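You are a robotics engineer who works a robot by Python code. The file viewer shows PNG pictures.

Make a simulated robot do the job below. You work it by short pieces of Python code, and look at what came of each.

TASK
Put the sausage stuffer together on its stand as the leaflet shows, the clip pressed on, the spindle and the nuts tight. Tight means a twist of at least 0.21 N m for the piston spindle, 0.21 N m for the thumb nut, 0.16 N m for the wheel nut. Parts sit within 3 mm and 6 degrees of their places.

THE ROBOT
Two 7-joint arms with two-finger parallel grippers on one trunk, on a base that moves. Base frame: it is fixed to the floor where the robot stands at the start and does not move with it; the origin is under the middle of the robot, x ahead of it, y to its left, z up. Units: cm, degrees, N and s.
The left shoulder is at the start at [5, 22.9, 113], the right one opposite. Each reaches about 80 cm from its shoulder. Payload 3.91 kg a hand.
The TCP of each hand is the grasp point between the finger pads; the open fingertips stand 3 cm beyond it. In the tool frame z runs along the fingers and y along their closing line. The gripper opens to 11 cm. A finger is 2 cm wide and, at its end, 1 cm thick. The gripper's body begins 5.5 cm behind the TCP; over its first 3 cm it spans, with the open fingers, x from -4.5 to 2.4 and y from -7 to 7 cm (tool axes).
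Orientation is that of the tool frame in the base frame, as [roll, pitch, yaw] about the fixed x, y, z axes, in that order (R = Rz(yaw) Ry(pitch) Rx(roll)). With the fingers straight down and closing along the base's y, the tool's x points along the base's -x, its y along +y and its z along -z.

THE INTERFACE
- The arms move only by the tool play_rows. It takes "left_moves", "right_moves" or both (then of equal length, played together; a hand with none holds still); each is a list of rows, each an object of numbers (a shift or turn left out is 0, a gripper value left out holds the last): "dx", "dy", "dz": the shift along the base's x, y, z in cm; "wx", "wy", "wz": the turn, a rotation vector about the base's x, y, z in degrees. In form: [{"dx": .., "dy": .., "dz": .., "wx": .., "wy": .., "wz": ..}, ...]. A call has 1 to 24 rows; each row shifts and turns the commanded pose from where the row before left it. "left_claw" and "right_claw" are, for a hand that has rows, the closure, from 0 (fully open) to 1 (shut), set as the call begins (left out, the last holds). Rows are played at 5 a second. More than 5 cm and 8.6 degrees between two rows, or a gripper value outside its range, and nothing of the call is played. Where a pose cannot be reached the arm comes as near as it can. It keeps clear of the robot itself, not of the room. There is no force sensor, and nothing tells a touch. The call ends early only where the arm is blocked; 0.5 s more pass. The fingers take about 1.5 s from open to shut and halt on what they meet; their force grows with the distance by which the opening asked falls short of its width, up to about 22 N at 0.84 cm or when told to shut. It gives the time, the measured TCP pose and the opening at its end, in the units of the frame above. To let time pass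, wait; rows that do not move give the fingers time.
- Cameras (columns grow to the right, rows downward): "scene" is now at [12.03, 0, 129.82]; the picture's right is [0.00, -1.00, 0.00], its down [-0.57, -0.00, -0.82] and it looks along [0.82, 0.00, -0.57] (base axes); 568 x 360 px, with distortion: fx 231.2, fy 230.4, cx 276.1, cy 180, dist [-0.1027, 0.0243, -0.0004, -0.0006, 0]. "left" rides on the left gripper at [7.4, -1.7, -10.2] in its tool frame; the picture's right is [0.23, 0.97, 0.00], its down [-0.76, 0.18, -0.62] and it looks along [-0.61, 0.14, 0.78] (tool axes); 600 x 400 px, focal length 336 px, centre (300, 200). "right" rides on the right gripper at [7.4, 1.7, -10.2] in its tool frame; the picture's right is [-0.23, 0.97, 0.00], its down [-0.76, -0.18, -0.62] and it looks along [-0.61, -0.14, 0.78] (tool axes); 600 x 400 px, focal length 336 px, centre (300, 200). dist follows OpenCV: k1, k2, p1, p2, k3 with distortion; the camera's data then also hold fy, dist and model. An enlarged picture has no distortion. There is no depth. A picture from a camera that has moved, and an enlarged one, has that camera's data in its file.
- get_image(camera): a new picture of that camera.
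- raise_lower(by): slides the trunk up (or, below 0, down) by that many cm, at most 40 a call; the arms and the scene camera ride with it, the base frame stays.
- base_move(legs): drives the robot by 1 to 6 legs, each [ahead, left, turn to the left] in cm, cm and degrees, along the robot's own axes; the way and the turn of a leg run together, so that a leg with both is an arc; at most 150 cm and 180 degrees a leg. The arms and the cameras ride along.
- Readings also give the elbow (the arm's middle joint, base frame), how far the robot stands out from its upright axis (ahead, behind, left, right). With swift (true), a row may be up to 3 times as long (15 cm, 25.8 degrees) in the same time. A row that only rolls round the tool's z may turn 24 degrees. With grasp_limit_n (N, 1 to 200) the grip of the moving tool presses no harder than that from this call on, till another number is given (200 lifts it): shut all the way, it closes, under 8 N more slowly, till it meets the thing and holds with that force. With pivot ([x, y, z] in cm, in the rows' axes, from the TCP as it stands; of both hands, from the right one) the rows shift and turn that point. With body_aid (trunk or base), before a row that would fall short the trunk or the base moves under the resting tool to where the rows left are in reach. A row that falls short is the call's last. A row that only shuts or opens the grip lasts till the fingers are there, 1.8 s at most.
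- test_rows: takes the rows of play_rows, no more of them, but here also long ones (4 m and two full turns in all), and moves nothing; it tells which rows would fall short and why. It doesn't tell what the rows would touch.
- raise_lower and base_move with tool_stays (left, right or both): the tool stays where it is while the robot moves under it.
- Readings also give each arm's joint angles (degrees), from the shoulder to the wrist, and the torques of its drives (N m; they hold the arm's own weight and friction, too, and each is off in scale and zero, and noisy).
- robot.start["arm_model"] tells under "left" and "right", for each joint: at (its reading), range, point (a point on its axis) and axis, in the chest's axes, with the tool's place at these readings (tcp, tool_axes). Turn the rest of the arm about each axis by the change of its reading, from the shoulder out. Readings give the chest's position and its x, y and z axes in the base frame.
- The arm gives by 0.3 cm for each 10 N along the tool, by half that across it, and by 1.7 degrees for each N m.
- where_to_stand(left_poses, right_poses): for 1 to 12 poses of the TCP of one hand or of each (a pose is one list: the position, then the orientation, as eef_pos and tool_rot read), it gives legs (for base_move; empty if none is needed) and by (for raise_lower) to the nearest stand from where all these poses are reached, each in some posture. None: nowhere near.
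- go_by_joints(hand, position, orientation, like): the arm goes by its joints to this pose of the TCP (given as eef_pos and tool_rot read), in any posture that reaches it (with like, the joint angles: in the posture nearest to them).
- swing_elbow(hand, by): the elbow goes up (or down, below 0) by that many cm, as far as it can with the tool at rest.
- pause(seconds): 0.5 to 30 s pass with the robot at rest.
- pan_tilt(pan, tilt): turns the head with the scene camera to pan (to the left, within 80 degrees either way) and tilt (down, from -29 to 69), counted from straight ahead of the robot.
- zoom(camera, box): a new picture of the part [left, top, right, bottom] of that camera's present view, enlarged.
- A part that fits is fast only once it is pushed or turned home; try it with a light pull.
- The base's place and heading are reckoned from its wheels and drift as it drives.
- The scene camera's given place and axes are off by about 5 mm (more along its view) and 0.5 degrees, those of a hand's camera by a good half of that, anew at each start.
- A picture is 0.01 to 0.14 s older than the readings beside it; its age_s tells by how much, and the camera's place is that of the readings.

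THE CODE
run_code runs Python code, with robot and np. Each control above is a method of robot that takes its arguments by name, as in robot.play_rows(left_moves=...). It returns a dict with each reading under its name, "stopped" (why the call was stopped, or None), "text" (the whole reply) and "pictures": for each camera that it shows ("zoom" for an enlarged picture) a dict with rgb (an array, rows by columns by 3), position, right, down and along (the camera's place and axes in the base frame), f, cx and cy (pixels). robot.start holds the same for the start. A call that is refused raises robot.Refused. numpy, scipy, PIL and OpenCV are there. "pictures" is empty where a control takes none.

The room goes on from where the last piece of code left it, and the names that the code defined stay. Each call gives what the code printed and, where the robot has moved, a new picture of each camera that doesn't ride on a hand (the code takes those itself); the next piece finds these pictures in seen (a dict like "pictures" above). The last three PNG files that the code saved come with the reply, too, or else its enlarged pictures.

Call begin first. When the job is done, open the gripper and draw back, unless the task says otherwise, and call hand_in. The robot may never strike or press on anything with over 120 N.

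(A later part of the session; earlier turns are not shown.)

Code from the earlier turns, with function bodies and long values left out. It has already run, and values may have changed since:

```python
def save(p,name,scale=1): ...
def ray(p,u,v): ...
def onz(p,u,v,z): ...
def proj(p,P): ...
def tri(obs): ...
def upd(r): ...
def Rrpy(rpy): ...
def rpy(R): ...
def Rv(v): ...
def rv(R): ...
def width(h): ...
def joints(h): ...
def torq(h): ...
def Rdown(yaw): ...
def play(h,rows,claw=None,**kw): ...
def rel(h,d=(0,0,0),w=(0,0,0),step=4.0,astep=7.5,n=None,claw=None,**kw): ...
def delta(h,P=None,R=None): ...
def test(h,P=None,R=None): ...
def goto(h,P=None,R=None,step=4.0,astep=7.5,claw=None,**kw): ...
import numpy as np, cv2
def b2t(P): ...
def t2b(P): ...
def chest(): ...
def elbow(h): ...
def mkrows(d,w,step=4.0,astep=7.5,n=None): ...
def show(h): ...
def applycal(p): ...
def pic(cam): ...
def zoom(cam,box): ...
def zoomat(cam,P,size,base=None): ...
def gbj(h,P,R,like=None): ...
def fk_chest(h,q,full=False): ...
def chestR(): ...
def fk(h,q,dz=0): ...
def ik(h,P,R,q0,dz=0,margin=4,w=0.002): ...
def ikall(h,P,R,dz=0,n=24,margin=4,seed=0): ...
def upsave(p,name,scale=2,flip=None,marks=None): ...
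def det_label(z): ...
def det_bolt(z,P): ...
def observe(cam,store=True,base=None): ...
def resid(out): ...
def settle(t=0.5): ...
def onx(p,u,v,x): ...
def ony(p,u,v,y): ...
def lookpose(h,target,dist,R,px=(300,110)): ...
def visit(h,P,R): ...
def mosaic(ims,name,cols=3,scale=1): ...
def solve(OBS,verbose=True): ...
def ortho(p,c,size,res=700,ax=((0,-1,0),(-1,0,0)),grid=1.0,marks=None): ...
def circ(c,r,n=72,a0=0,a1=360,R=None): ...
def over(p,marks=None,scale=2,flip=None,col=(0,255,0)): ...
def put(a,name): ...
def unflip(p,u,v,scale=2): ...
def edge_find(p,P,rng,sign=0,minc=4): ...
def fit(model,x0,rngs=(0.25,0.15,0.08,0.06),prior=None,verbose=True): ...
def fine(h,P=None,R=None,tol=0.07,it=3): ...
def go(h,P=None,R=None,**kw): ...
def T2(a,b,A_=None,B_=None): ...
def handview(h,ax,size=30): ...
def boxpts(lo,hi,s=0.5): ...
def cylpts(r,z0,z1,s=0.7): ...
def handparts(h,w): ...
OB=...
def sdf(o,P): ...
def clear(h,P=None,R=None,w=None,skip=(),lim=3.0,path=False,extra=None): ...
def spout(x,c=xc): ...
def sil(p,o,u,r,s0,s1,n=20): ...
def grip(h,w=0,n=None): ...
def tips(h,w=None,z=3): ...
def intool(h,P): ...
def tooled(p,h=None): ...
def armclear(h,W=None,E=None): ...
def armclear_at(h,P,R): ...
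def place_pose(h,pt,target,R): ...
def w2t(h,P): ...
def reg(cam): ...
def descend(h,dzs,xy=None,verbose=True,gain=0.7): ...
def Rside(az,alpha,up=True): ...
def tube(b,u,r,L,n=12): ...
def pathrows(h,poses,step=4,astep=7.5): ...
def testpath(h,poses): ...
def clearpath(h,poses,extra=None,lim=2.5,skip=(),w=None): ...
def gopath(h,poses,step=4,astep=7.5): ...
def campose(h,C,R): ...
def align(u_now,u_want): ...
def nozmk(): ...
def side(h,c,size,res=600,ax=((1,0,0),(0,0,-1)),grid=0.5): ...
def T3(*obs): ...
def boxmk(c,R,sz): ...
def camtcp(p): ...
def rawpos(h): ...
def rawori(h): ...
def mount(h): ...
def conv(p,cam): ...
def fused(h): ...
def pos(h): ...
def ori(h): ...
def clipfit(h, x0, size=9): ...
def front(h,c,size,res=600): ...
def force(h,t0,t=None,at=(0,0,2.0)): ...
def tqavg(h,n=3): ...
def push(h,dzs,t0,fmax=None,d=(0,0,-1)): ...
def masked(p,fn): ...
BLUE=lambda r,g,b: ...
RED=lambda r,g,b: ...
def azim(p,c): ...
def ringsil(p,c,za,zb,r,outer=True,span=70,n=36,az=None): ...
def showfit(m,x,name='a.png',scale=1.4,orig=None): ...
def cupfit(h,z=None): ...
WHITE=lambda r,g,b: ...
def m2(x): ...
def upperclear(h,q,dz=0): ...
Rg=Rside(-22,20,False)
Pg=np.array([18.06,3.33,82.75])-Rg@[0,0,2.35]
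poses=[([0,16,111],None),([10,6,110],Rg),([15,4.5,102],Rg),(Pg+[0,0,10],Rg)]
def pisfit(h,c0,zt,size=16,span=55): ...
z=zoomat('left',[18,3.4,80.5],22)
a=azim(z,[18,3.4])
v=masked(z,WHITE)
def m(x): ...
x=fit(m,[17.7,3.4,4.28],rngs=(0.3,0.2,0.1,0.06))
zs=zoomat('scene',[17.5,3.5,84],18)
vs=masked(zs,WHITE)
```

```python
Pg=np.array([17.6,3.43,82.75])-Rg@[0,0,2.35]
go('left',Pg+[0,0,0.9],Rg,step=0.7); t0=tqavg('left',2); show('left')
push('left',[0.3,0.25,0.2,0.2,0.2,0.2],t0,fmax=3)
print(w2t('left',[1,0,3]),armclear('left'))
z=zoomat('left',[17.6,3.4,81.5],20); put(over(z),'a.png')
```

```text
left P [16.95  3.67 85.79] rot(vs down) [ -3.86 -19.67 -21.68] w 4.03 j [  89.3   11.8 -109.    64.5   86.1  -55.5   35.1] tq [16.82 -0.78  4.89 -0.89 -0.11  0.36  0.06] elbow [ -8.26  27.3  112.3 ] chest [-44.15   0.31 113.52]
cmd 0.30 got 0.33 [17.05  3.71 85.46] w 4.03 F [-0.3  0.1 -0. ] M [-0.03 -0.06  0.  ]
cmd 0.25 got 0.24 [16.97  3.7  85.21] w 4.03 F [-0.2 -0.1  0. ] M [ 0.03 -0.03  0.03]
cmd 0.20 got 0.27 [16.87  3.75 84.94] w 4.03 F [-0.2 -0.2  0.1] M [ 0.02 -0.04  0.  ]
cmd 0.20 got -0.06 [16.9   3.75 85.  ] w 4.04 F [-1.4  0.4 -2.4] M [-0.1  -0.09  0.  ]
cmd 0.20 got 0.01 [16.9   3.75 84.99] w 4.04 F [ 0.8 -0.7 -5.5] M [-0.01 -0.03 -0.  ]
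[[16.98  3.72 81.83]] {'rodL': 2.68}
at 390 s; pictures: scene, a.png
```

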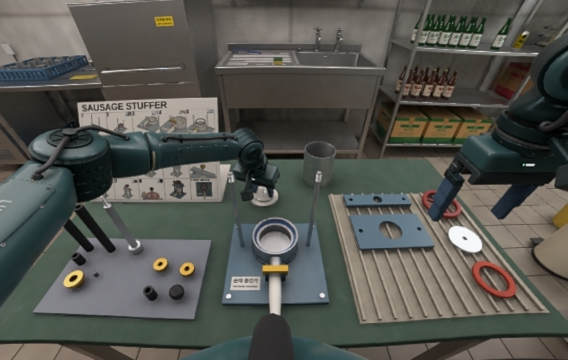

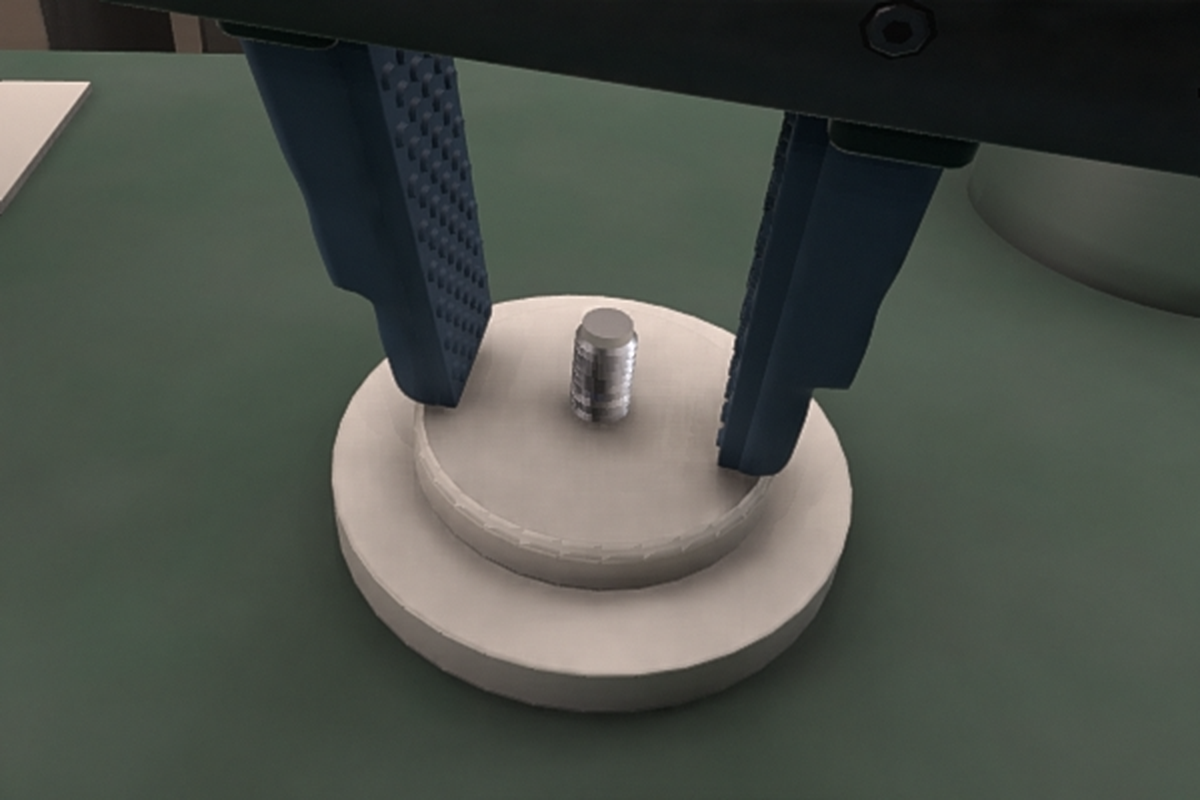

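```python
rel('left',[0,0,0.4]); settle(); print(grip('left',0)); show('left'); Pgr=pos('left'); Rgr=ori('left')
def pis_inhand(x0,size=20):
    z=zoomat('left',w2t('left',x0[:3])[0],size); q=tooled(z); v=masked(q,WHITE)
    def m(x):
        R=Rv([x[3],x[4],0])@Rgr.T@Rv([0,0,-22]); c=np.array(x[:3])
        return [(q,circ([0,0,0],4.3,50,95,265)@R.T+c),(v,circ([0,0,-0.8],4.3,30,130,230)@R.T+c),(q,circ([0,0,0],4.3,10,40,70)@R.T+c),(q,circ([0,0,0],4.3,10,-80,-50)@R.T+c),(q,circ([0,0,0],3.0,30,130,230)@R.T+c)]
    x=fit(m,x0,rngs=(0.25,0.15,0.08,0.05)); return x,z,m
x0=np.r_[intool('left',[17.68,3.42,81.03]),0,0]; print(x0)
xa,za,m=pis_inhand(x0); a=over(za,[w2t('left',k[1]) for k in m(xa)],1.4)
rel('left',[0,0,3],step=0.6); settle()
xt,zb,m=pis_inhand(xa); b=over(zb,[w2t('left',k[1]) for k in m(xt)],1.4)
mosaic([a,b],'a.png',2); print(width('left'))
```

```text
0.87
left P [16.88  3.72 84.97] rot(vs down) [ -3.86 -19.66 -21.69] w 0.87 j [  88.4   11.8 -109.    64.3   85.3  -55.    35.2] tq [16.77 -0.71  4.81 -0.78 -0.11  0.36  0.09] elbow [ -8.11  27.07 111.97] chest [-44.15   0.14 113.51]
[0.54 0.03 4.   0.   0.  ]
fit [0.651, 0.059, 4.045, 0.093, 0.014] n 128 med|r| mm 0.06 inl 0.91
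fit [0.648, 0.061, 4.058, 0.111, -0.182] n 128 med|r| mm 0.07 inl 0.95
0.87
at 394 s; pictures: scene, a.png
```

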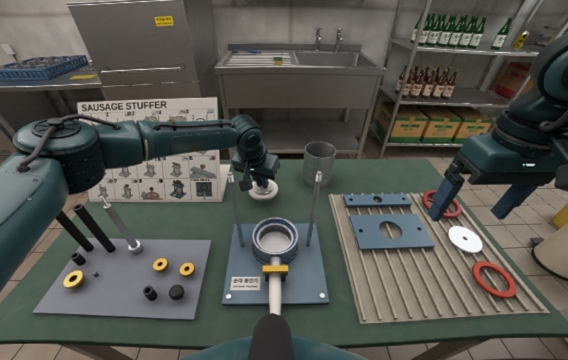

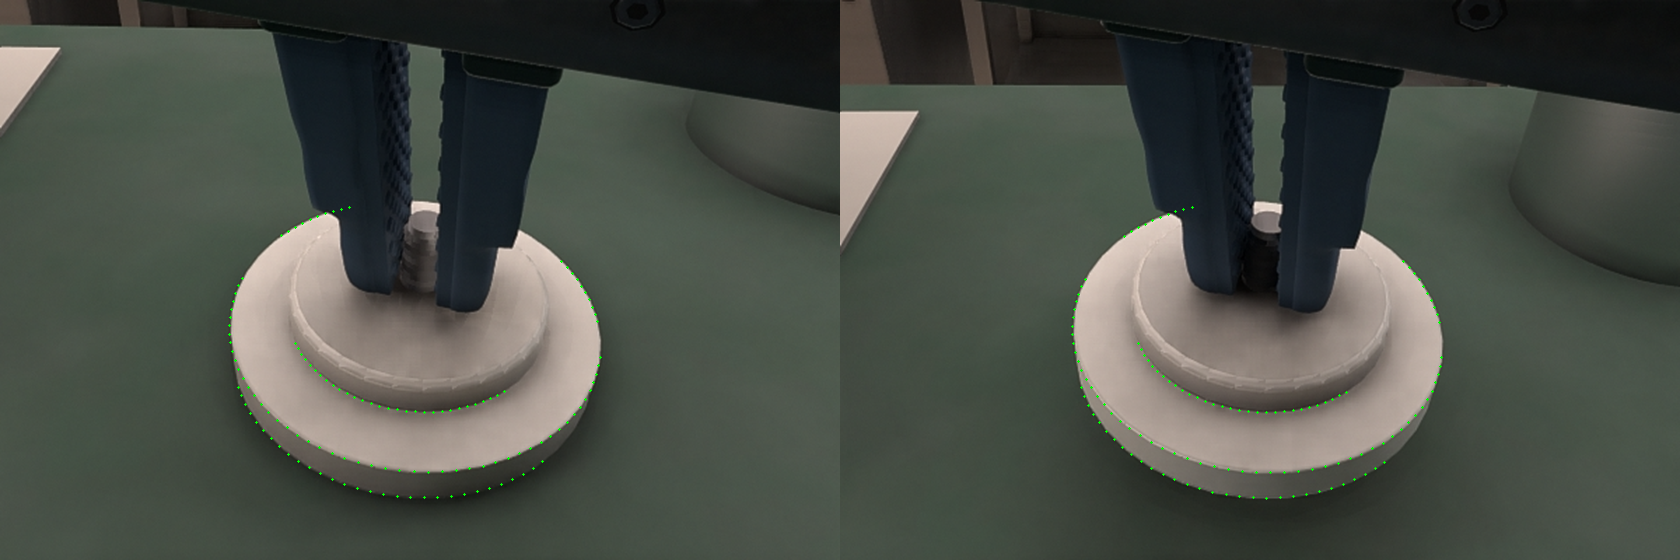

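```python
del OB['piston']
pu=Rv([xt[3],xt[4],0])@Rgr.T@[0,0,1.]; pc=np.array(xt[:3]); load=tube(pc-pu*0.8,pu,4.3,0.8,24)
Rp=Rside(0,20,False); Rp=align(Rp@pu,np.array([0,0,1.]))@Rp
Pp=place_pose('left',pc,[0,0,87.2],Rp); print(Pp)
poses=[([16,3,97],None),([12,0,97],Rp),([Pp[0],Pp[1],96],Rp),(Pp,Rp)]
print(clearpath('left',poses,load)); gopath('left',poses,step=2.5); show('left'); print(armclear('left'))
Ro=Rside(90,68); Po=campose('right',[0,-23,102],Ro); print(Po,clear('right',Po,Ro,path=True)); go('right',Po,Ro); show('right')
zr=zoomat('right',[0,0,86],18); zl=zoomat('left',[0,0,86],20)
mk=[circ([0,0,85.6],5.2),w2t('left',tube(pc,pu,4.3,0.001,60))]
mosaic([over(zr,mk,1.4),over(zl,mk,1.4)],'a.png',2)
```

```text
[-0.76 -0.06 91.24]
{'body-rodL': 1.77, 'body-rodR': 1.66, 'load-cup': 0.75, 'fingers-cup': 2.43, 'load-fork': 2.36}
left P [-0.68 -0.25 91.4 ] rot(vs down) [  0.08 -19.59  -0.18] w 0.87 j [ 104.4   12.1 -112.8  106.4   77.7  -68.9   97.6] tq [14.1   0.88  5.48 -1.07 -0.31  0.04  0.06] elbow [ -9.05  27.69 120.12] chest [-44.12   0.03 113.5 ]
{}
[ -1.7  -16.31  91.32] {}
right P [ -1.11 -16.15  91.04] rot(vs down) [ 52.94  52.59 -78.72] w 10.25 j [ 67.5  63.5 -89.9  99.5 -27.7  48.5 -94.9] tq [10.88  3.14  6.94 -0.37  0.46  0.13 -0.11] elbow [-24.89 -49.87 107.9 ] chest [-44.17   0.06 113.92]
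at 402 s; pictures: scene, a.png
```

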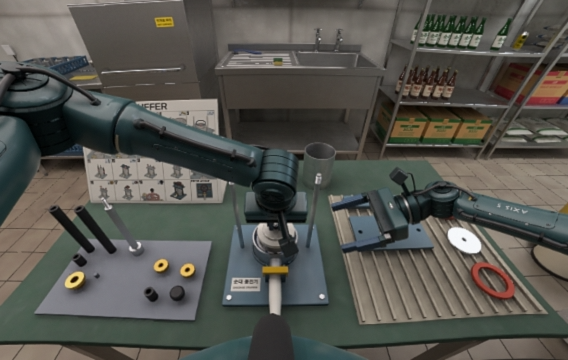

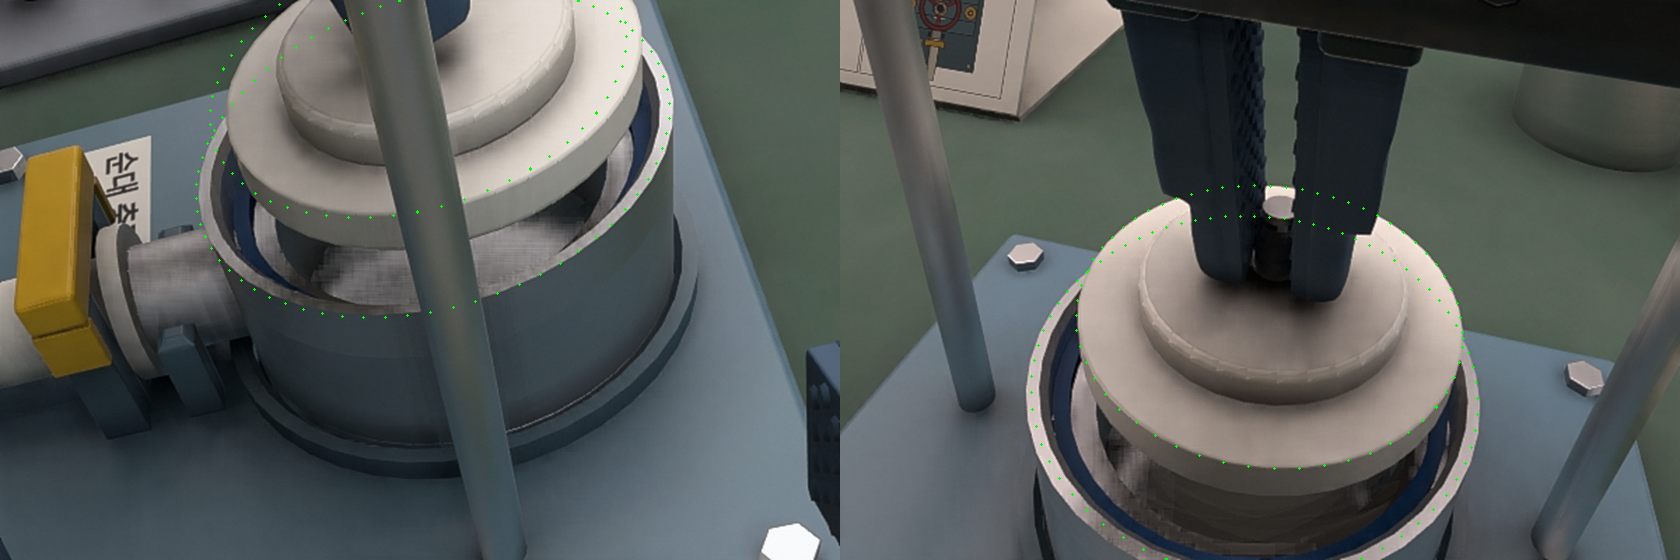

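```python
def relfit(r,ztop,views,size=19,show_=True,rim=(85.6,5.2),c0=(0,0),spanp=100,rngs=(0.3,0.2,0.1,0.06)):
    Z=[zoomat(h,[0,0,ztop-0.5],size) for h in views]
    def m(x):
        out=[]
        for i,z in enumerate(Z):
            c=x[3+2*i:5+2*i]; a=azim(z,[0,0])
            out.append((z,circ([c[0],c[1],rim[0]],rim[1],60,a-95,a+95)))
            out.append((z,circ([c[0]+x[0],c[1]+x[1],x[2]],r,60,a-spanp,a+spanp)))
        return out
    x=fit(m,np.r_[c0,ztop,np.zeros(2*len(Z))],rngs=rngs)
    if show_: showfit(m,x)
    return x
x=relfit(4.3,w2t('left',pc)[0][2],['right','left'],c0=(0.2,-0.1))
```

```text
fit [0.318, 0.027, 87.131, 0.083, 0.03, -0.056, -0.231] n 186 med|r| mm 0.10 inl 0.83
at 402 s; pictures: a.png
```

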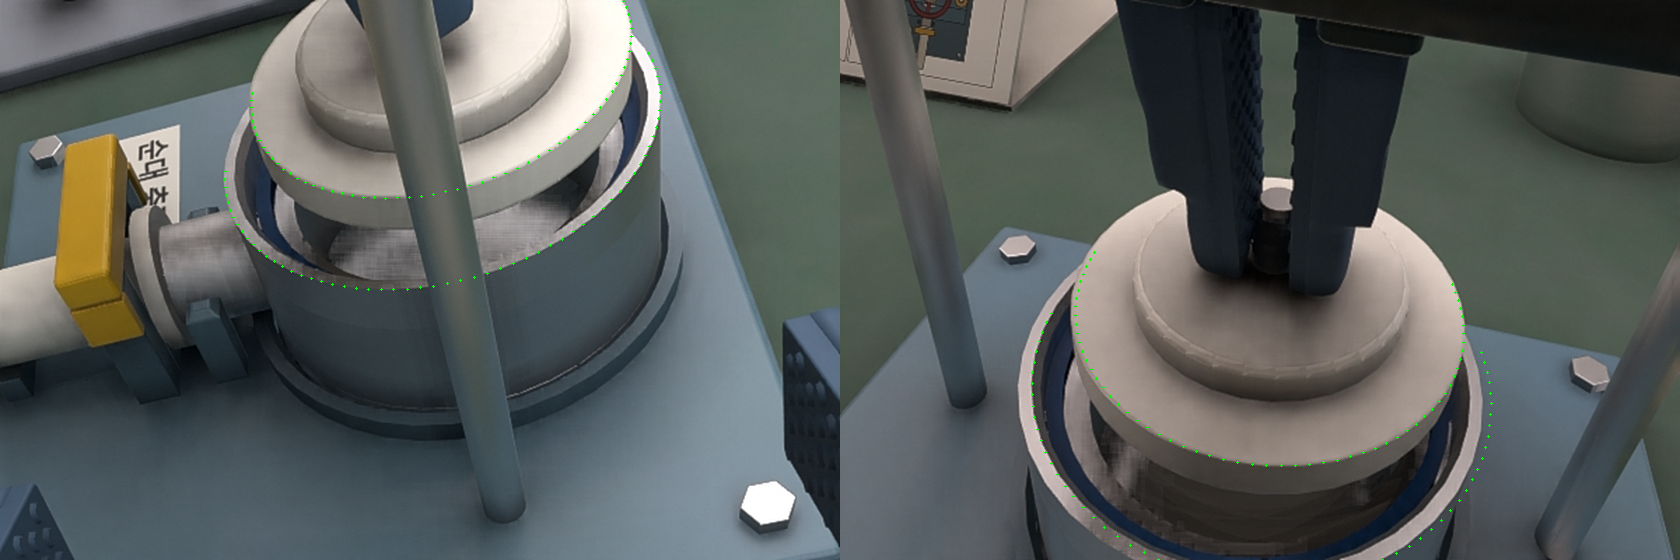

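```python
def relfit(r,ztop,views,size=19,show_=True,rim=(85.6,5.2),c0=(0,0),spanp=100,rngs=(0.2,0.12,0.08,0.05),sg=-1,cups=None):
    Z=[zoomat(h,[0,0,ztop-1],size+(3 if i else 0)) for i,h in enumerate(views)]
    def m(x):
        out=[]
        for i,z in enumerate(Z):
            c=x[3+2*i:5+2*i]; a=azim(z,[0,0])
            out.append((z,circ([c[0],c[1],rim[0]],rim[1],60,a-95,a+95),-1))
            out.append((z,circ([c[0]+x[0],c[1]+x[1],x[2]],r,60,a-spanp,a+spanp),sg))
        return out
    x=fit(m,np.r_[c0,ztop,np.zeros(2*len(Z)) if cups is None else cups],rngs=rngs)
    if show_: showfit(m,x)
    return x
rel('left',[-0.25,0.15,-0.7]); settle(); show('left'); t0=torq('left')
x=relfit(4.3,w2t('left',pc)[0][2]-0.1,['right','left'],c0=(0.05,0))
```

```text
left P [-0.73  0.02 90.56] rot(vs down) [  0.09 -19.66  -0.17] w 0.87 j [ 103.3   12.2 -113.7  106.7   76.   -68.2   98.5] tq [13.84  0.05  5.55 -0.94 -0.35  0.02  0.05] elbow [ -9.26  27.65 119.92] chest [-44.17   0.06 113.92]
fit [0.178, 0.094, 86.547, 0.079, 0.038, -0.142, -0.016] n 224 med|r| mm 0.08 inl 0.95
at 403 s; pictures: scene, a.png
```

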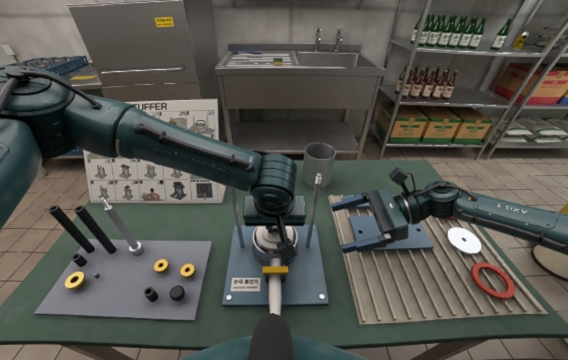

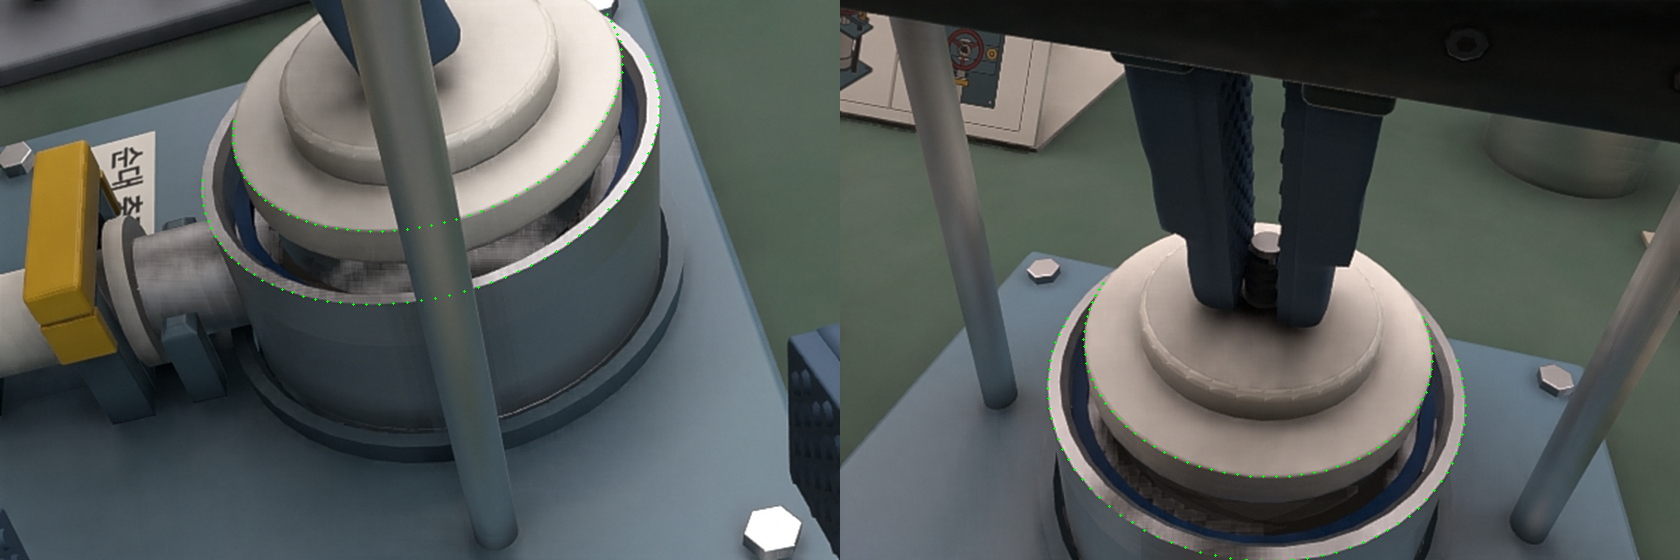

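```python
tgt=np.array([0.05,0.05])
for dz in (0.45,0.35,0.0,0.0,0.0):
    e=tgt-x[:2]
    if dz==0 and np.linalg.norm(e)<0.05: break
    rel('left',[e[0]*0.8,e[1]*0.8,-dz]); settle()
    x=relfit(4.3,x[2]-dz,['right','left'],c0=x[:2]+e*0.8,cups=x[3:]); print(pos('left'),force('left',t0)[:3])
```

```text
fit [0.031, -0.021, 86.109, 0.076, 0.027, -0.178, 0.003] n 230 med|r| mm 0.07 inl 0.93
[-0.95 -0.07 90.19] [0.1  1.23 0.59]
fit [0.045, 0.106, 85.711, 0.073, 0.03, -0.227, -0.019] n 230 med|r| mm 0.07 inl 0.97
[-0.97  0.03 89.77] [-0.27  0.05  0.2 ]
fit [0.063, -0.001, 85.732, 0.072, 0.038, -0.262, -0.024] n 230 med|r| mm 0.07 inl 0.97
[-0.98 -0.08 89.77] [ 0.37 -0.75 -0.84]
fit [0.062, 0.103, 85.672, 0.074, 0.039, -0.225, 0.042] n 230 med|r| mm 0.06 inl 0.97
[-0.94  0.09 89.71] [ 0.06  0.48 -0.19]
fit [0.067, 0.103, 85.679, 0.074, 0.038, -0.225, 0.041] n 230 med|r| mm 0.07 inl 0.97
[-0.93  0.09 89.71] [-0.14  0.18  0.03]
at 408 s; pictures: scene, a.png
```

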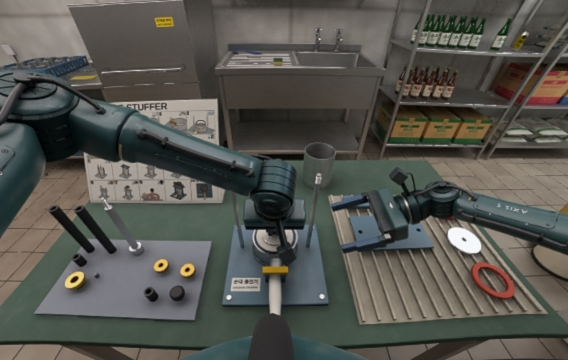

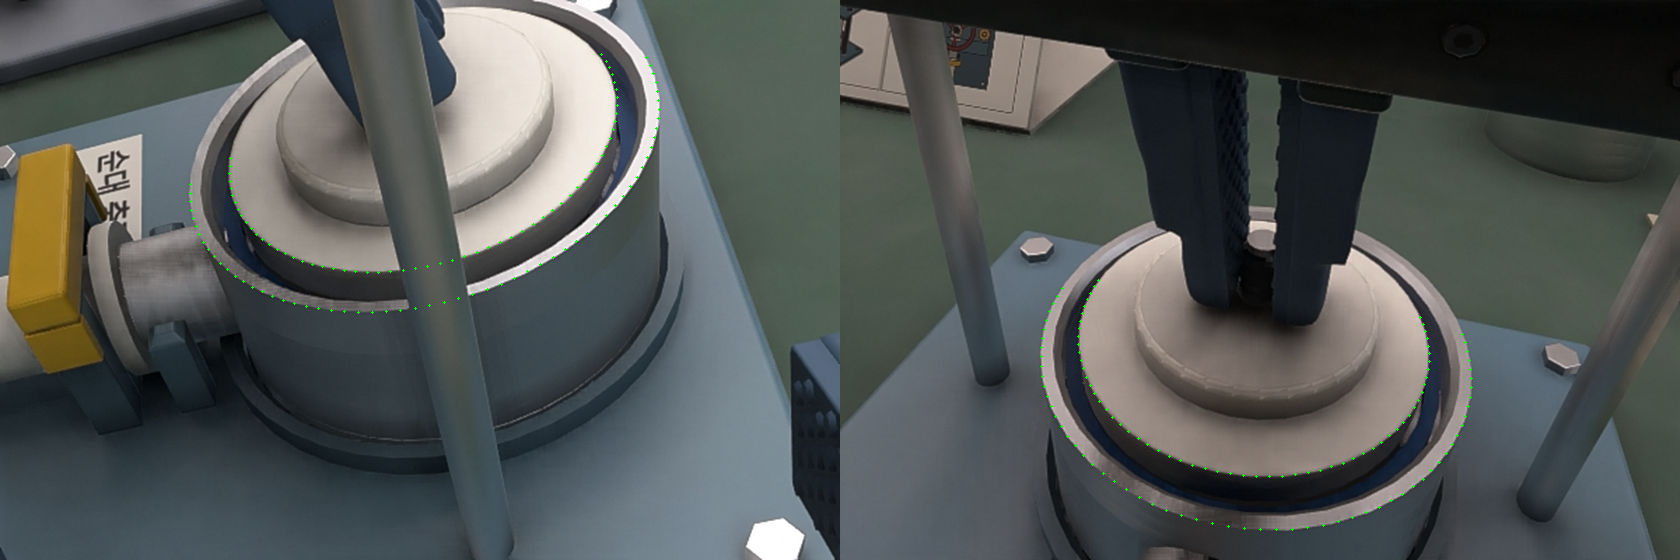

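```python
push('left',[0.3,0.2,0.15],t0,fmax=2.5)
x=relfit(4.3,85.25,['right','left'],c0=x[:2],cups=x[3:])
```

```text
cmd 0.30 got 0.16 [-0.96 -0.   89.56] w 0.87 F [-0.1 -0.1 -1.5] M [ 0.01 -0.01 -0.01]
cmd 0.20 got 0.11 [-1.01  0.01 89.44] w 0.87 F [ 0.1 -0.1 -5.2] M [-0.14 -0.02 -0.06]
fit [0.022, 0.088, 85.406, 0.043, 0.038, -0.237, -0.032] n 230 med|r| mm 0.06 inl 0.97
at 410 s; pictures: scene, a.png
```

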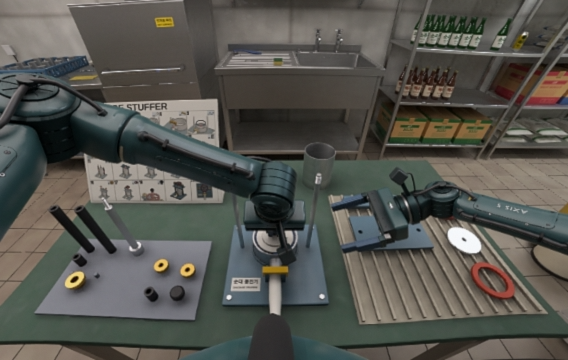

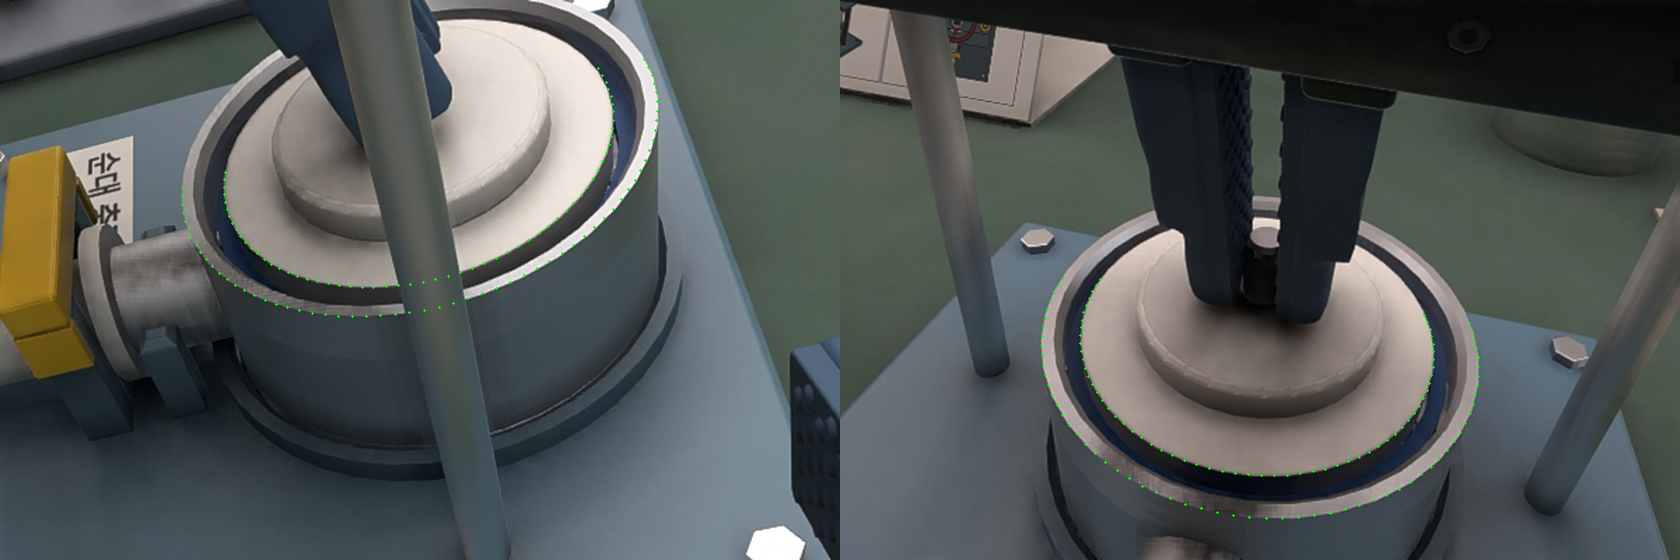

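```python
rel('left',[-0.02,-0.12,0]); settle(); print(pos('left'),force('left',t0))
x=relfit(4.3,85.3,['right','left'],c0=x[:2]+[0,-0.08],cups=x[3:])
```

```text
[-0.98 -0.04 89.4 ] [ 0.19 -1.72 -5.93  0.    0.02 -0.02]
fit [0.029, 0.017, 85.399, 0.075, 0.037, -0.235, -0.001] n 232 med|r| mm 0.06 inl 0.95
at 411 s; pictures: scene, a.png
```

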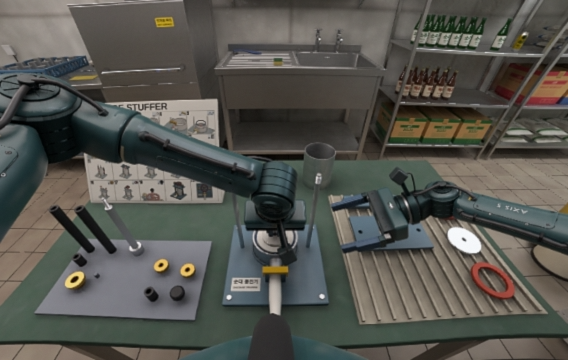

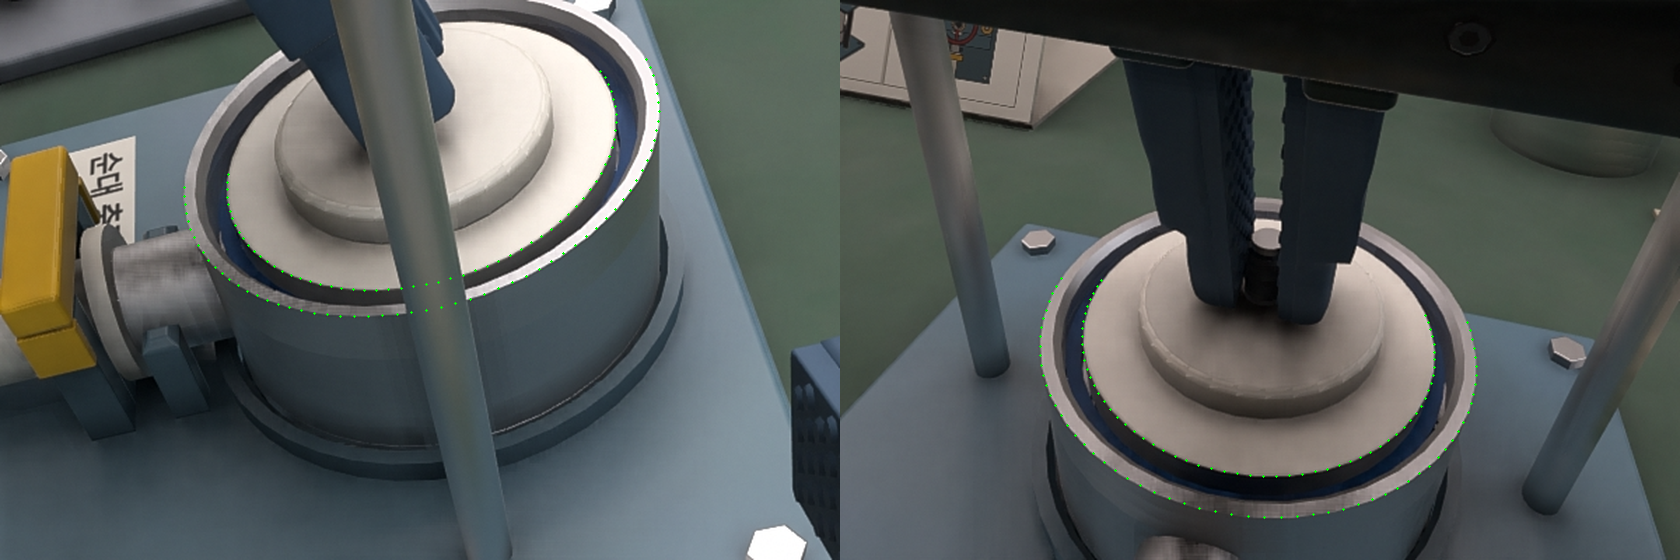

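```python
ims=[]
for h,P in(('left',[-1,4.4,84.7]),('left',[-4.4,0,84.7]),('left',[-1,-4.4,84.7]),('right',[-4.4,-1,84.7]),('right',[4.4,-1,84.7])):
    z=zoomat(h,P,5); im=over(z,None,1).astype(float); ims.append((255*(im/255)**0.6).astype(np.uint8))
mosaic(ims,'b.png',3)
Z=[zoomat('right',[0,0,85],17),zoomat('left',[0,0,85],20)]
def m(x):
    out=[]
    for i,z in enumerate(Z):
        c=x[5+2*i:7+2*i]; a=azim(z,[0,0])
        out.append((z,circ([c[0],c[1],85.6],5.2,60,a-95,a+95),-1))
        out.append((z,circ([c[0]+x[0],c[1]+x[1],x[2]],x[9],90,a-150,a+150,R=Rv([x[3],x[4],0])),-1))
    return out
xx=fit(m,np.r_[x[:3],0,0,x[3:],4.3],rngs=(0.1,0.06,0.04))
```

```text
fit [0.018, -0.001, 85.39, -0.31, 0.196, 0.074, 0.026, -0.237, 0.0, 4.285] n 287 med|r| mm 0.06 inl 0.95
at 411 s; pictures: b.png
```

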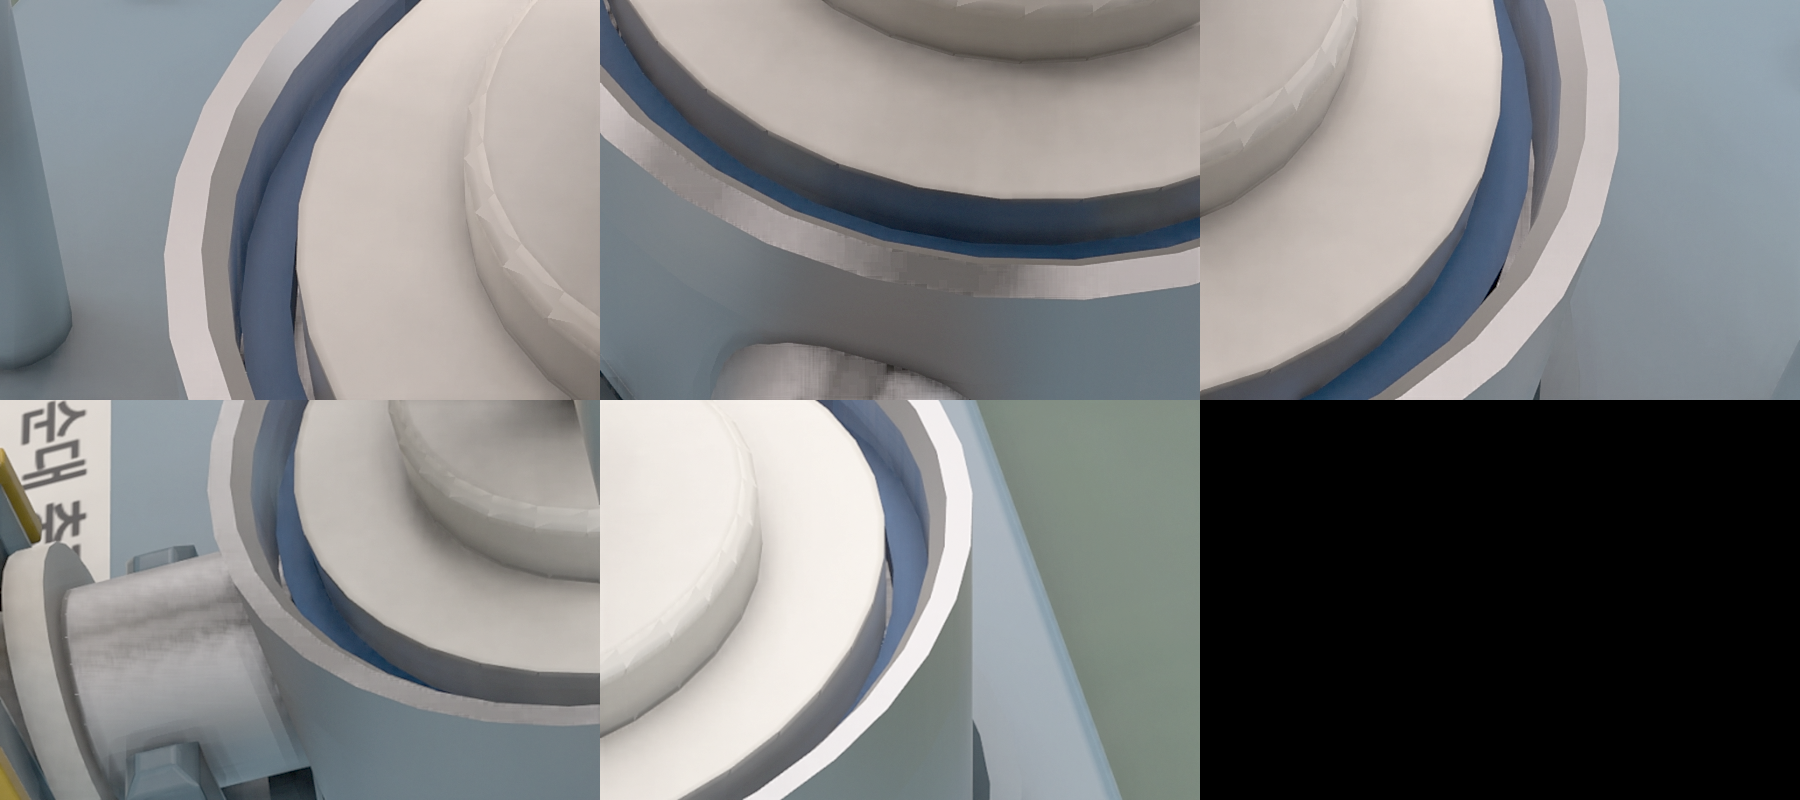

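```python
rel('left',[0.1,0.08,0]); settle(); print(pos('left'),force('left',t0))
x=relfit(4.29,85.3,['right','left'],c0=x[:2]+[0.06,0.04],cups=x[3:])
def gaps():
    ims=[]
    for h,P in(('left',[-1,4.4,84.7]),('left',[-4.4,0,84.7]),('left',[-1,-4.4,84.7]),('right',[-4.4,-1,84.7]),('right',[4.4,-1,84.7])):
        z=zoomat(h,P,5); im=over(z,None,1).astype(float); ims.append((255*(im/255)**0.6).astype(np.uint8))
    mosaic(ims,'b.png',3)
gaps()
```

```text
[-0.98 -0.05 89.4 ] [ 0.08 -1.56 -5.8  -0.03 -0.04 -0.02]
fit [0.025, 0.007, 85.395, 0.075, 0.032, -0.234, -0.01] n 231 med|r| mm 0.07 inl 0.99
at 412 s; pictures: scene, a.png, b.png
```

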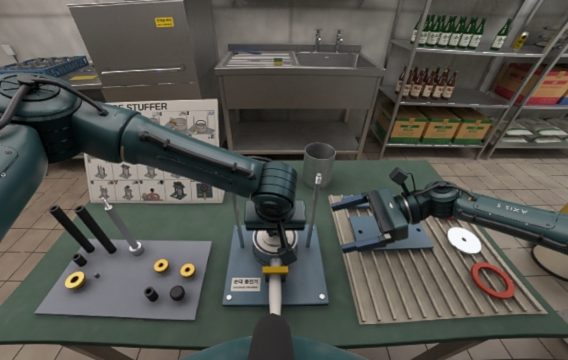

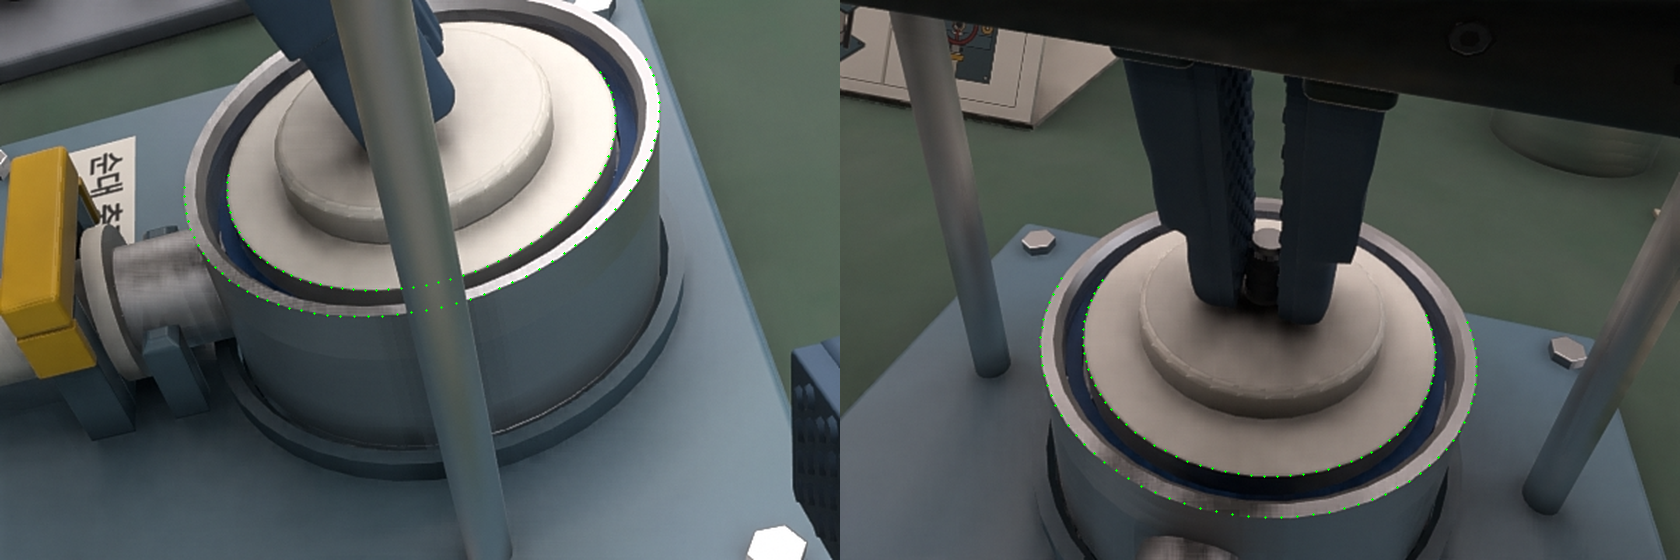

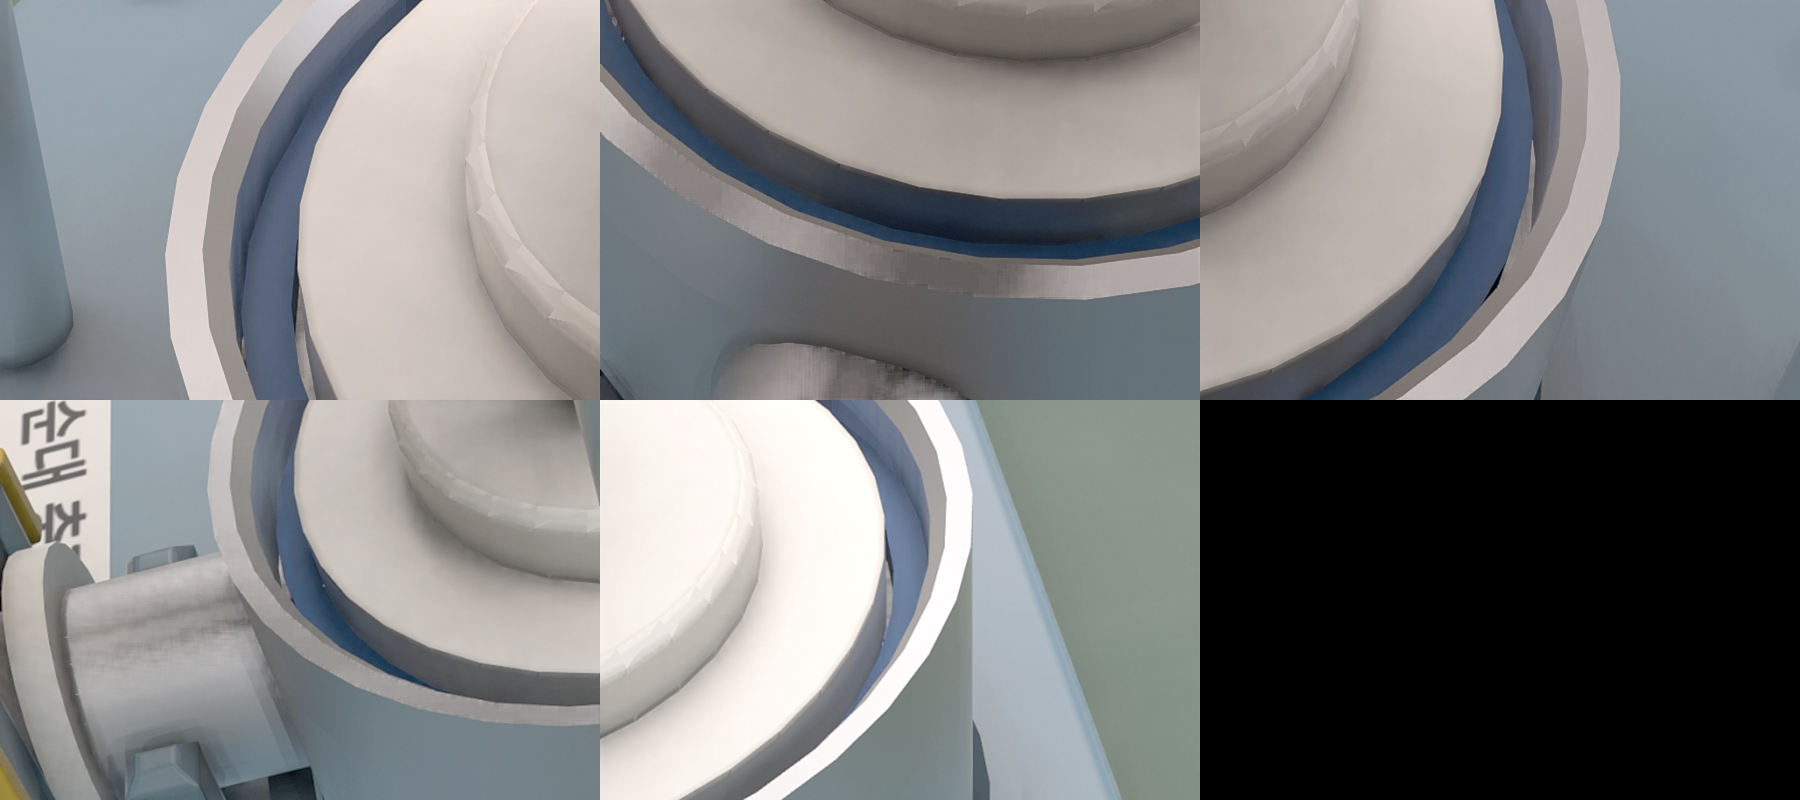

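```python
rel('left',[0,0,0.2]); settle(); grip('left',4); rel('left',[0,0,3],step=1); settle()
Z=[zoomat('right',[0,0,85],17),zoomat('left',[0,0,85],20)]
xx=fit(m,xx,rngs=(0.15,0.1,0.06,0.04)); showfit(m,xx); gaps()
```

```text
fit [0.016, 0.005, 85.38, -0.254, 0.19, 0.064, 0.027, -0.291, -0.063, 4.285] n 264 med|r| mm 0.07 inl 0.99
at 416 s; pictures: scene, a.png, b.png
```

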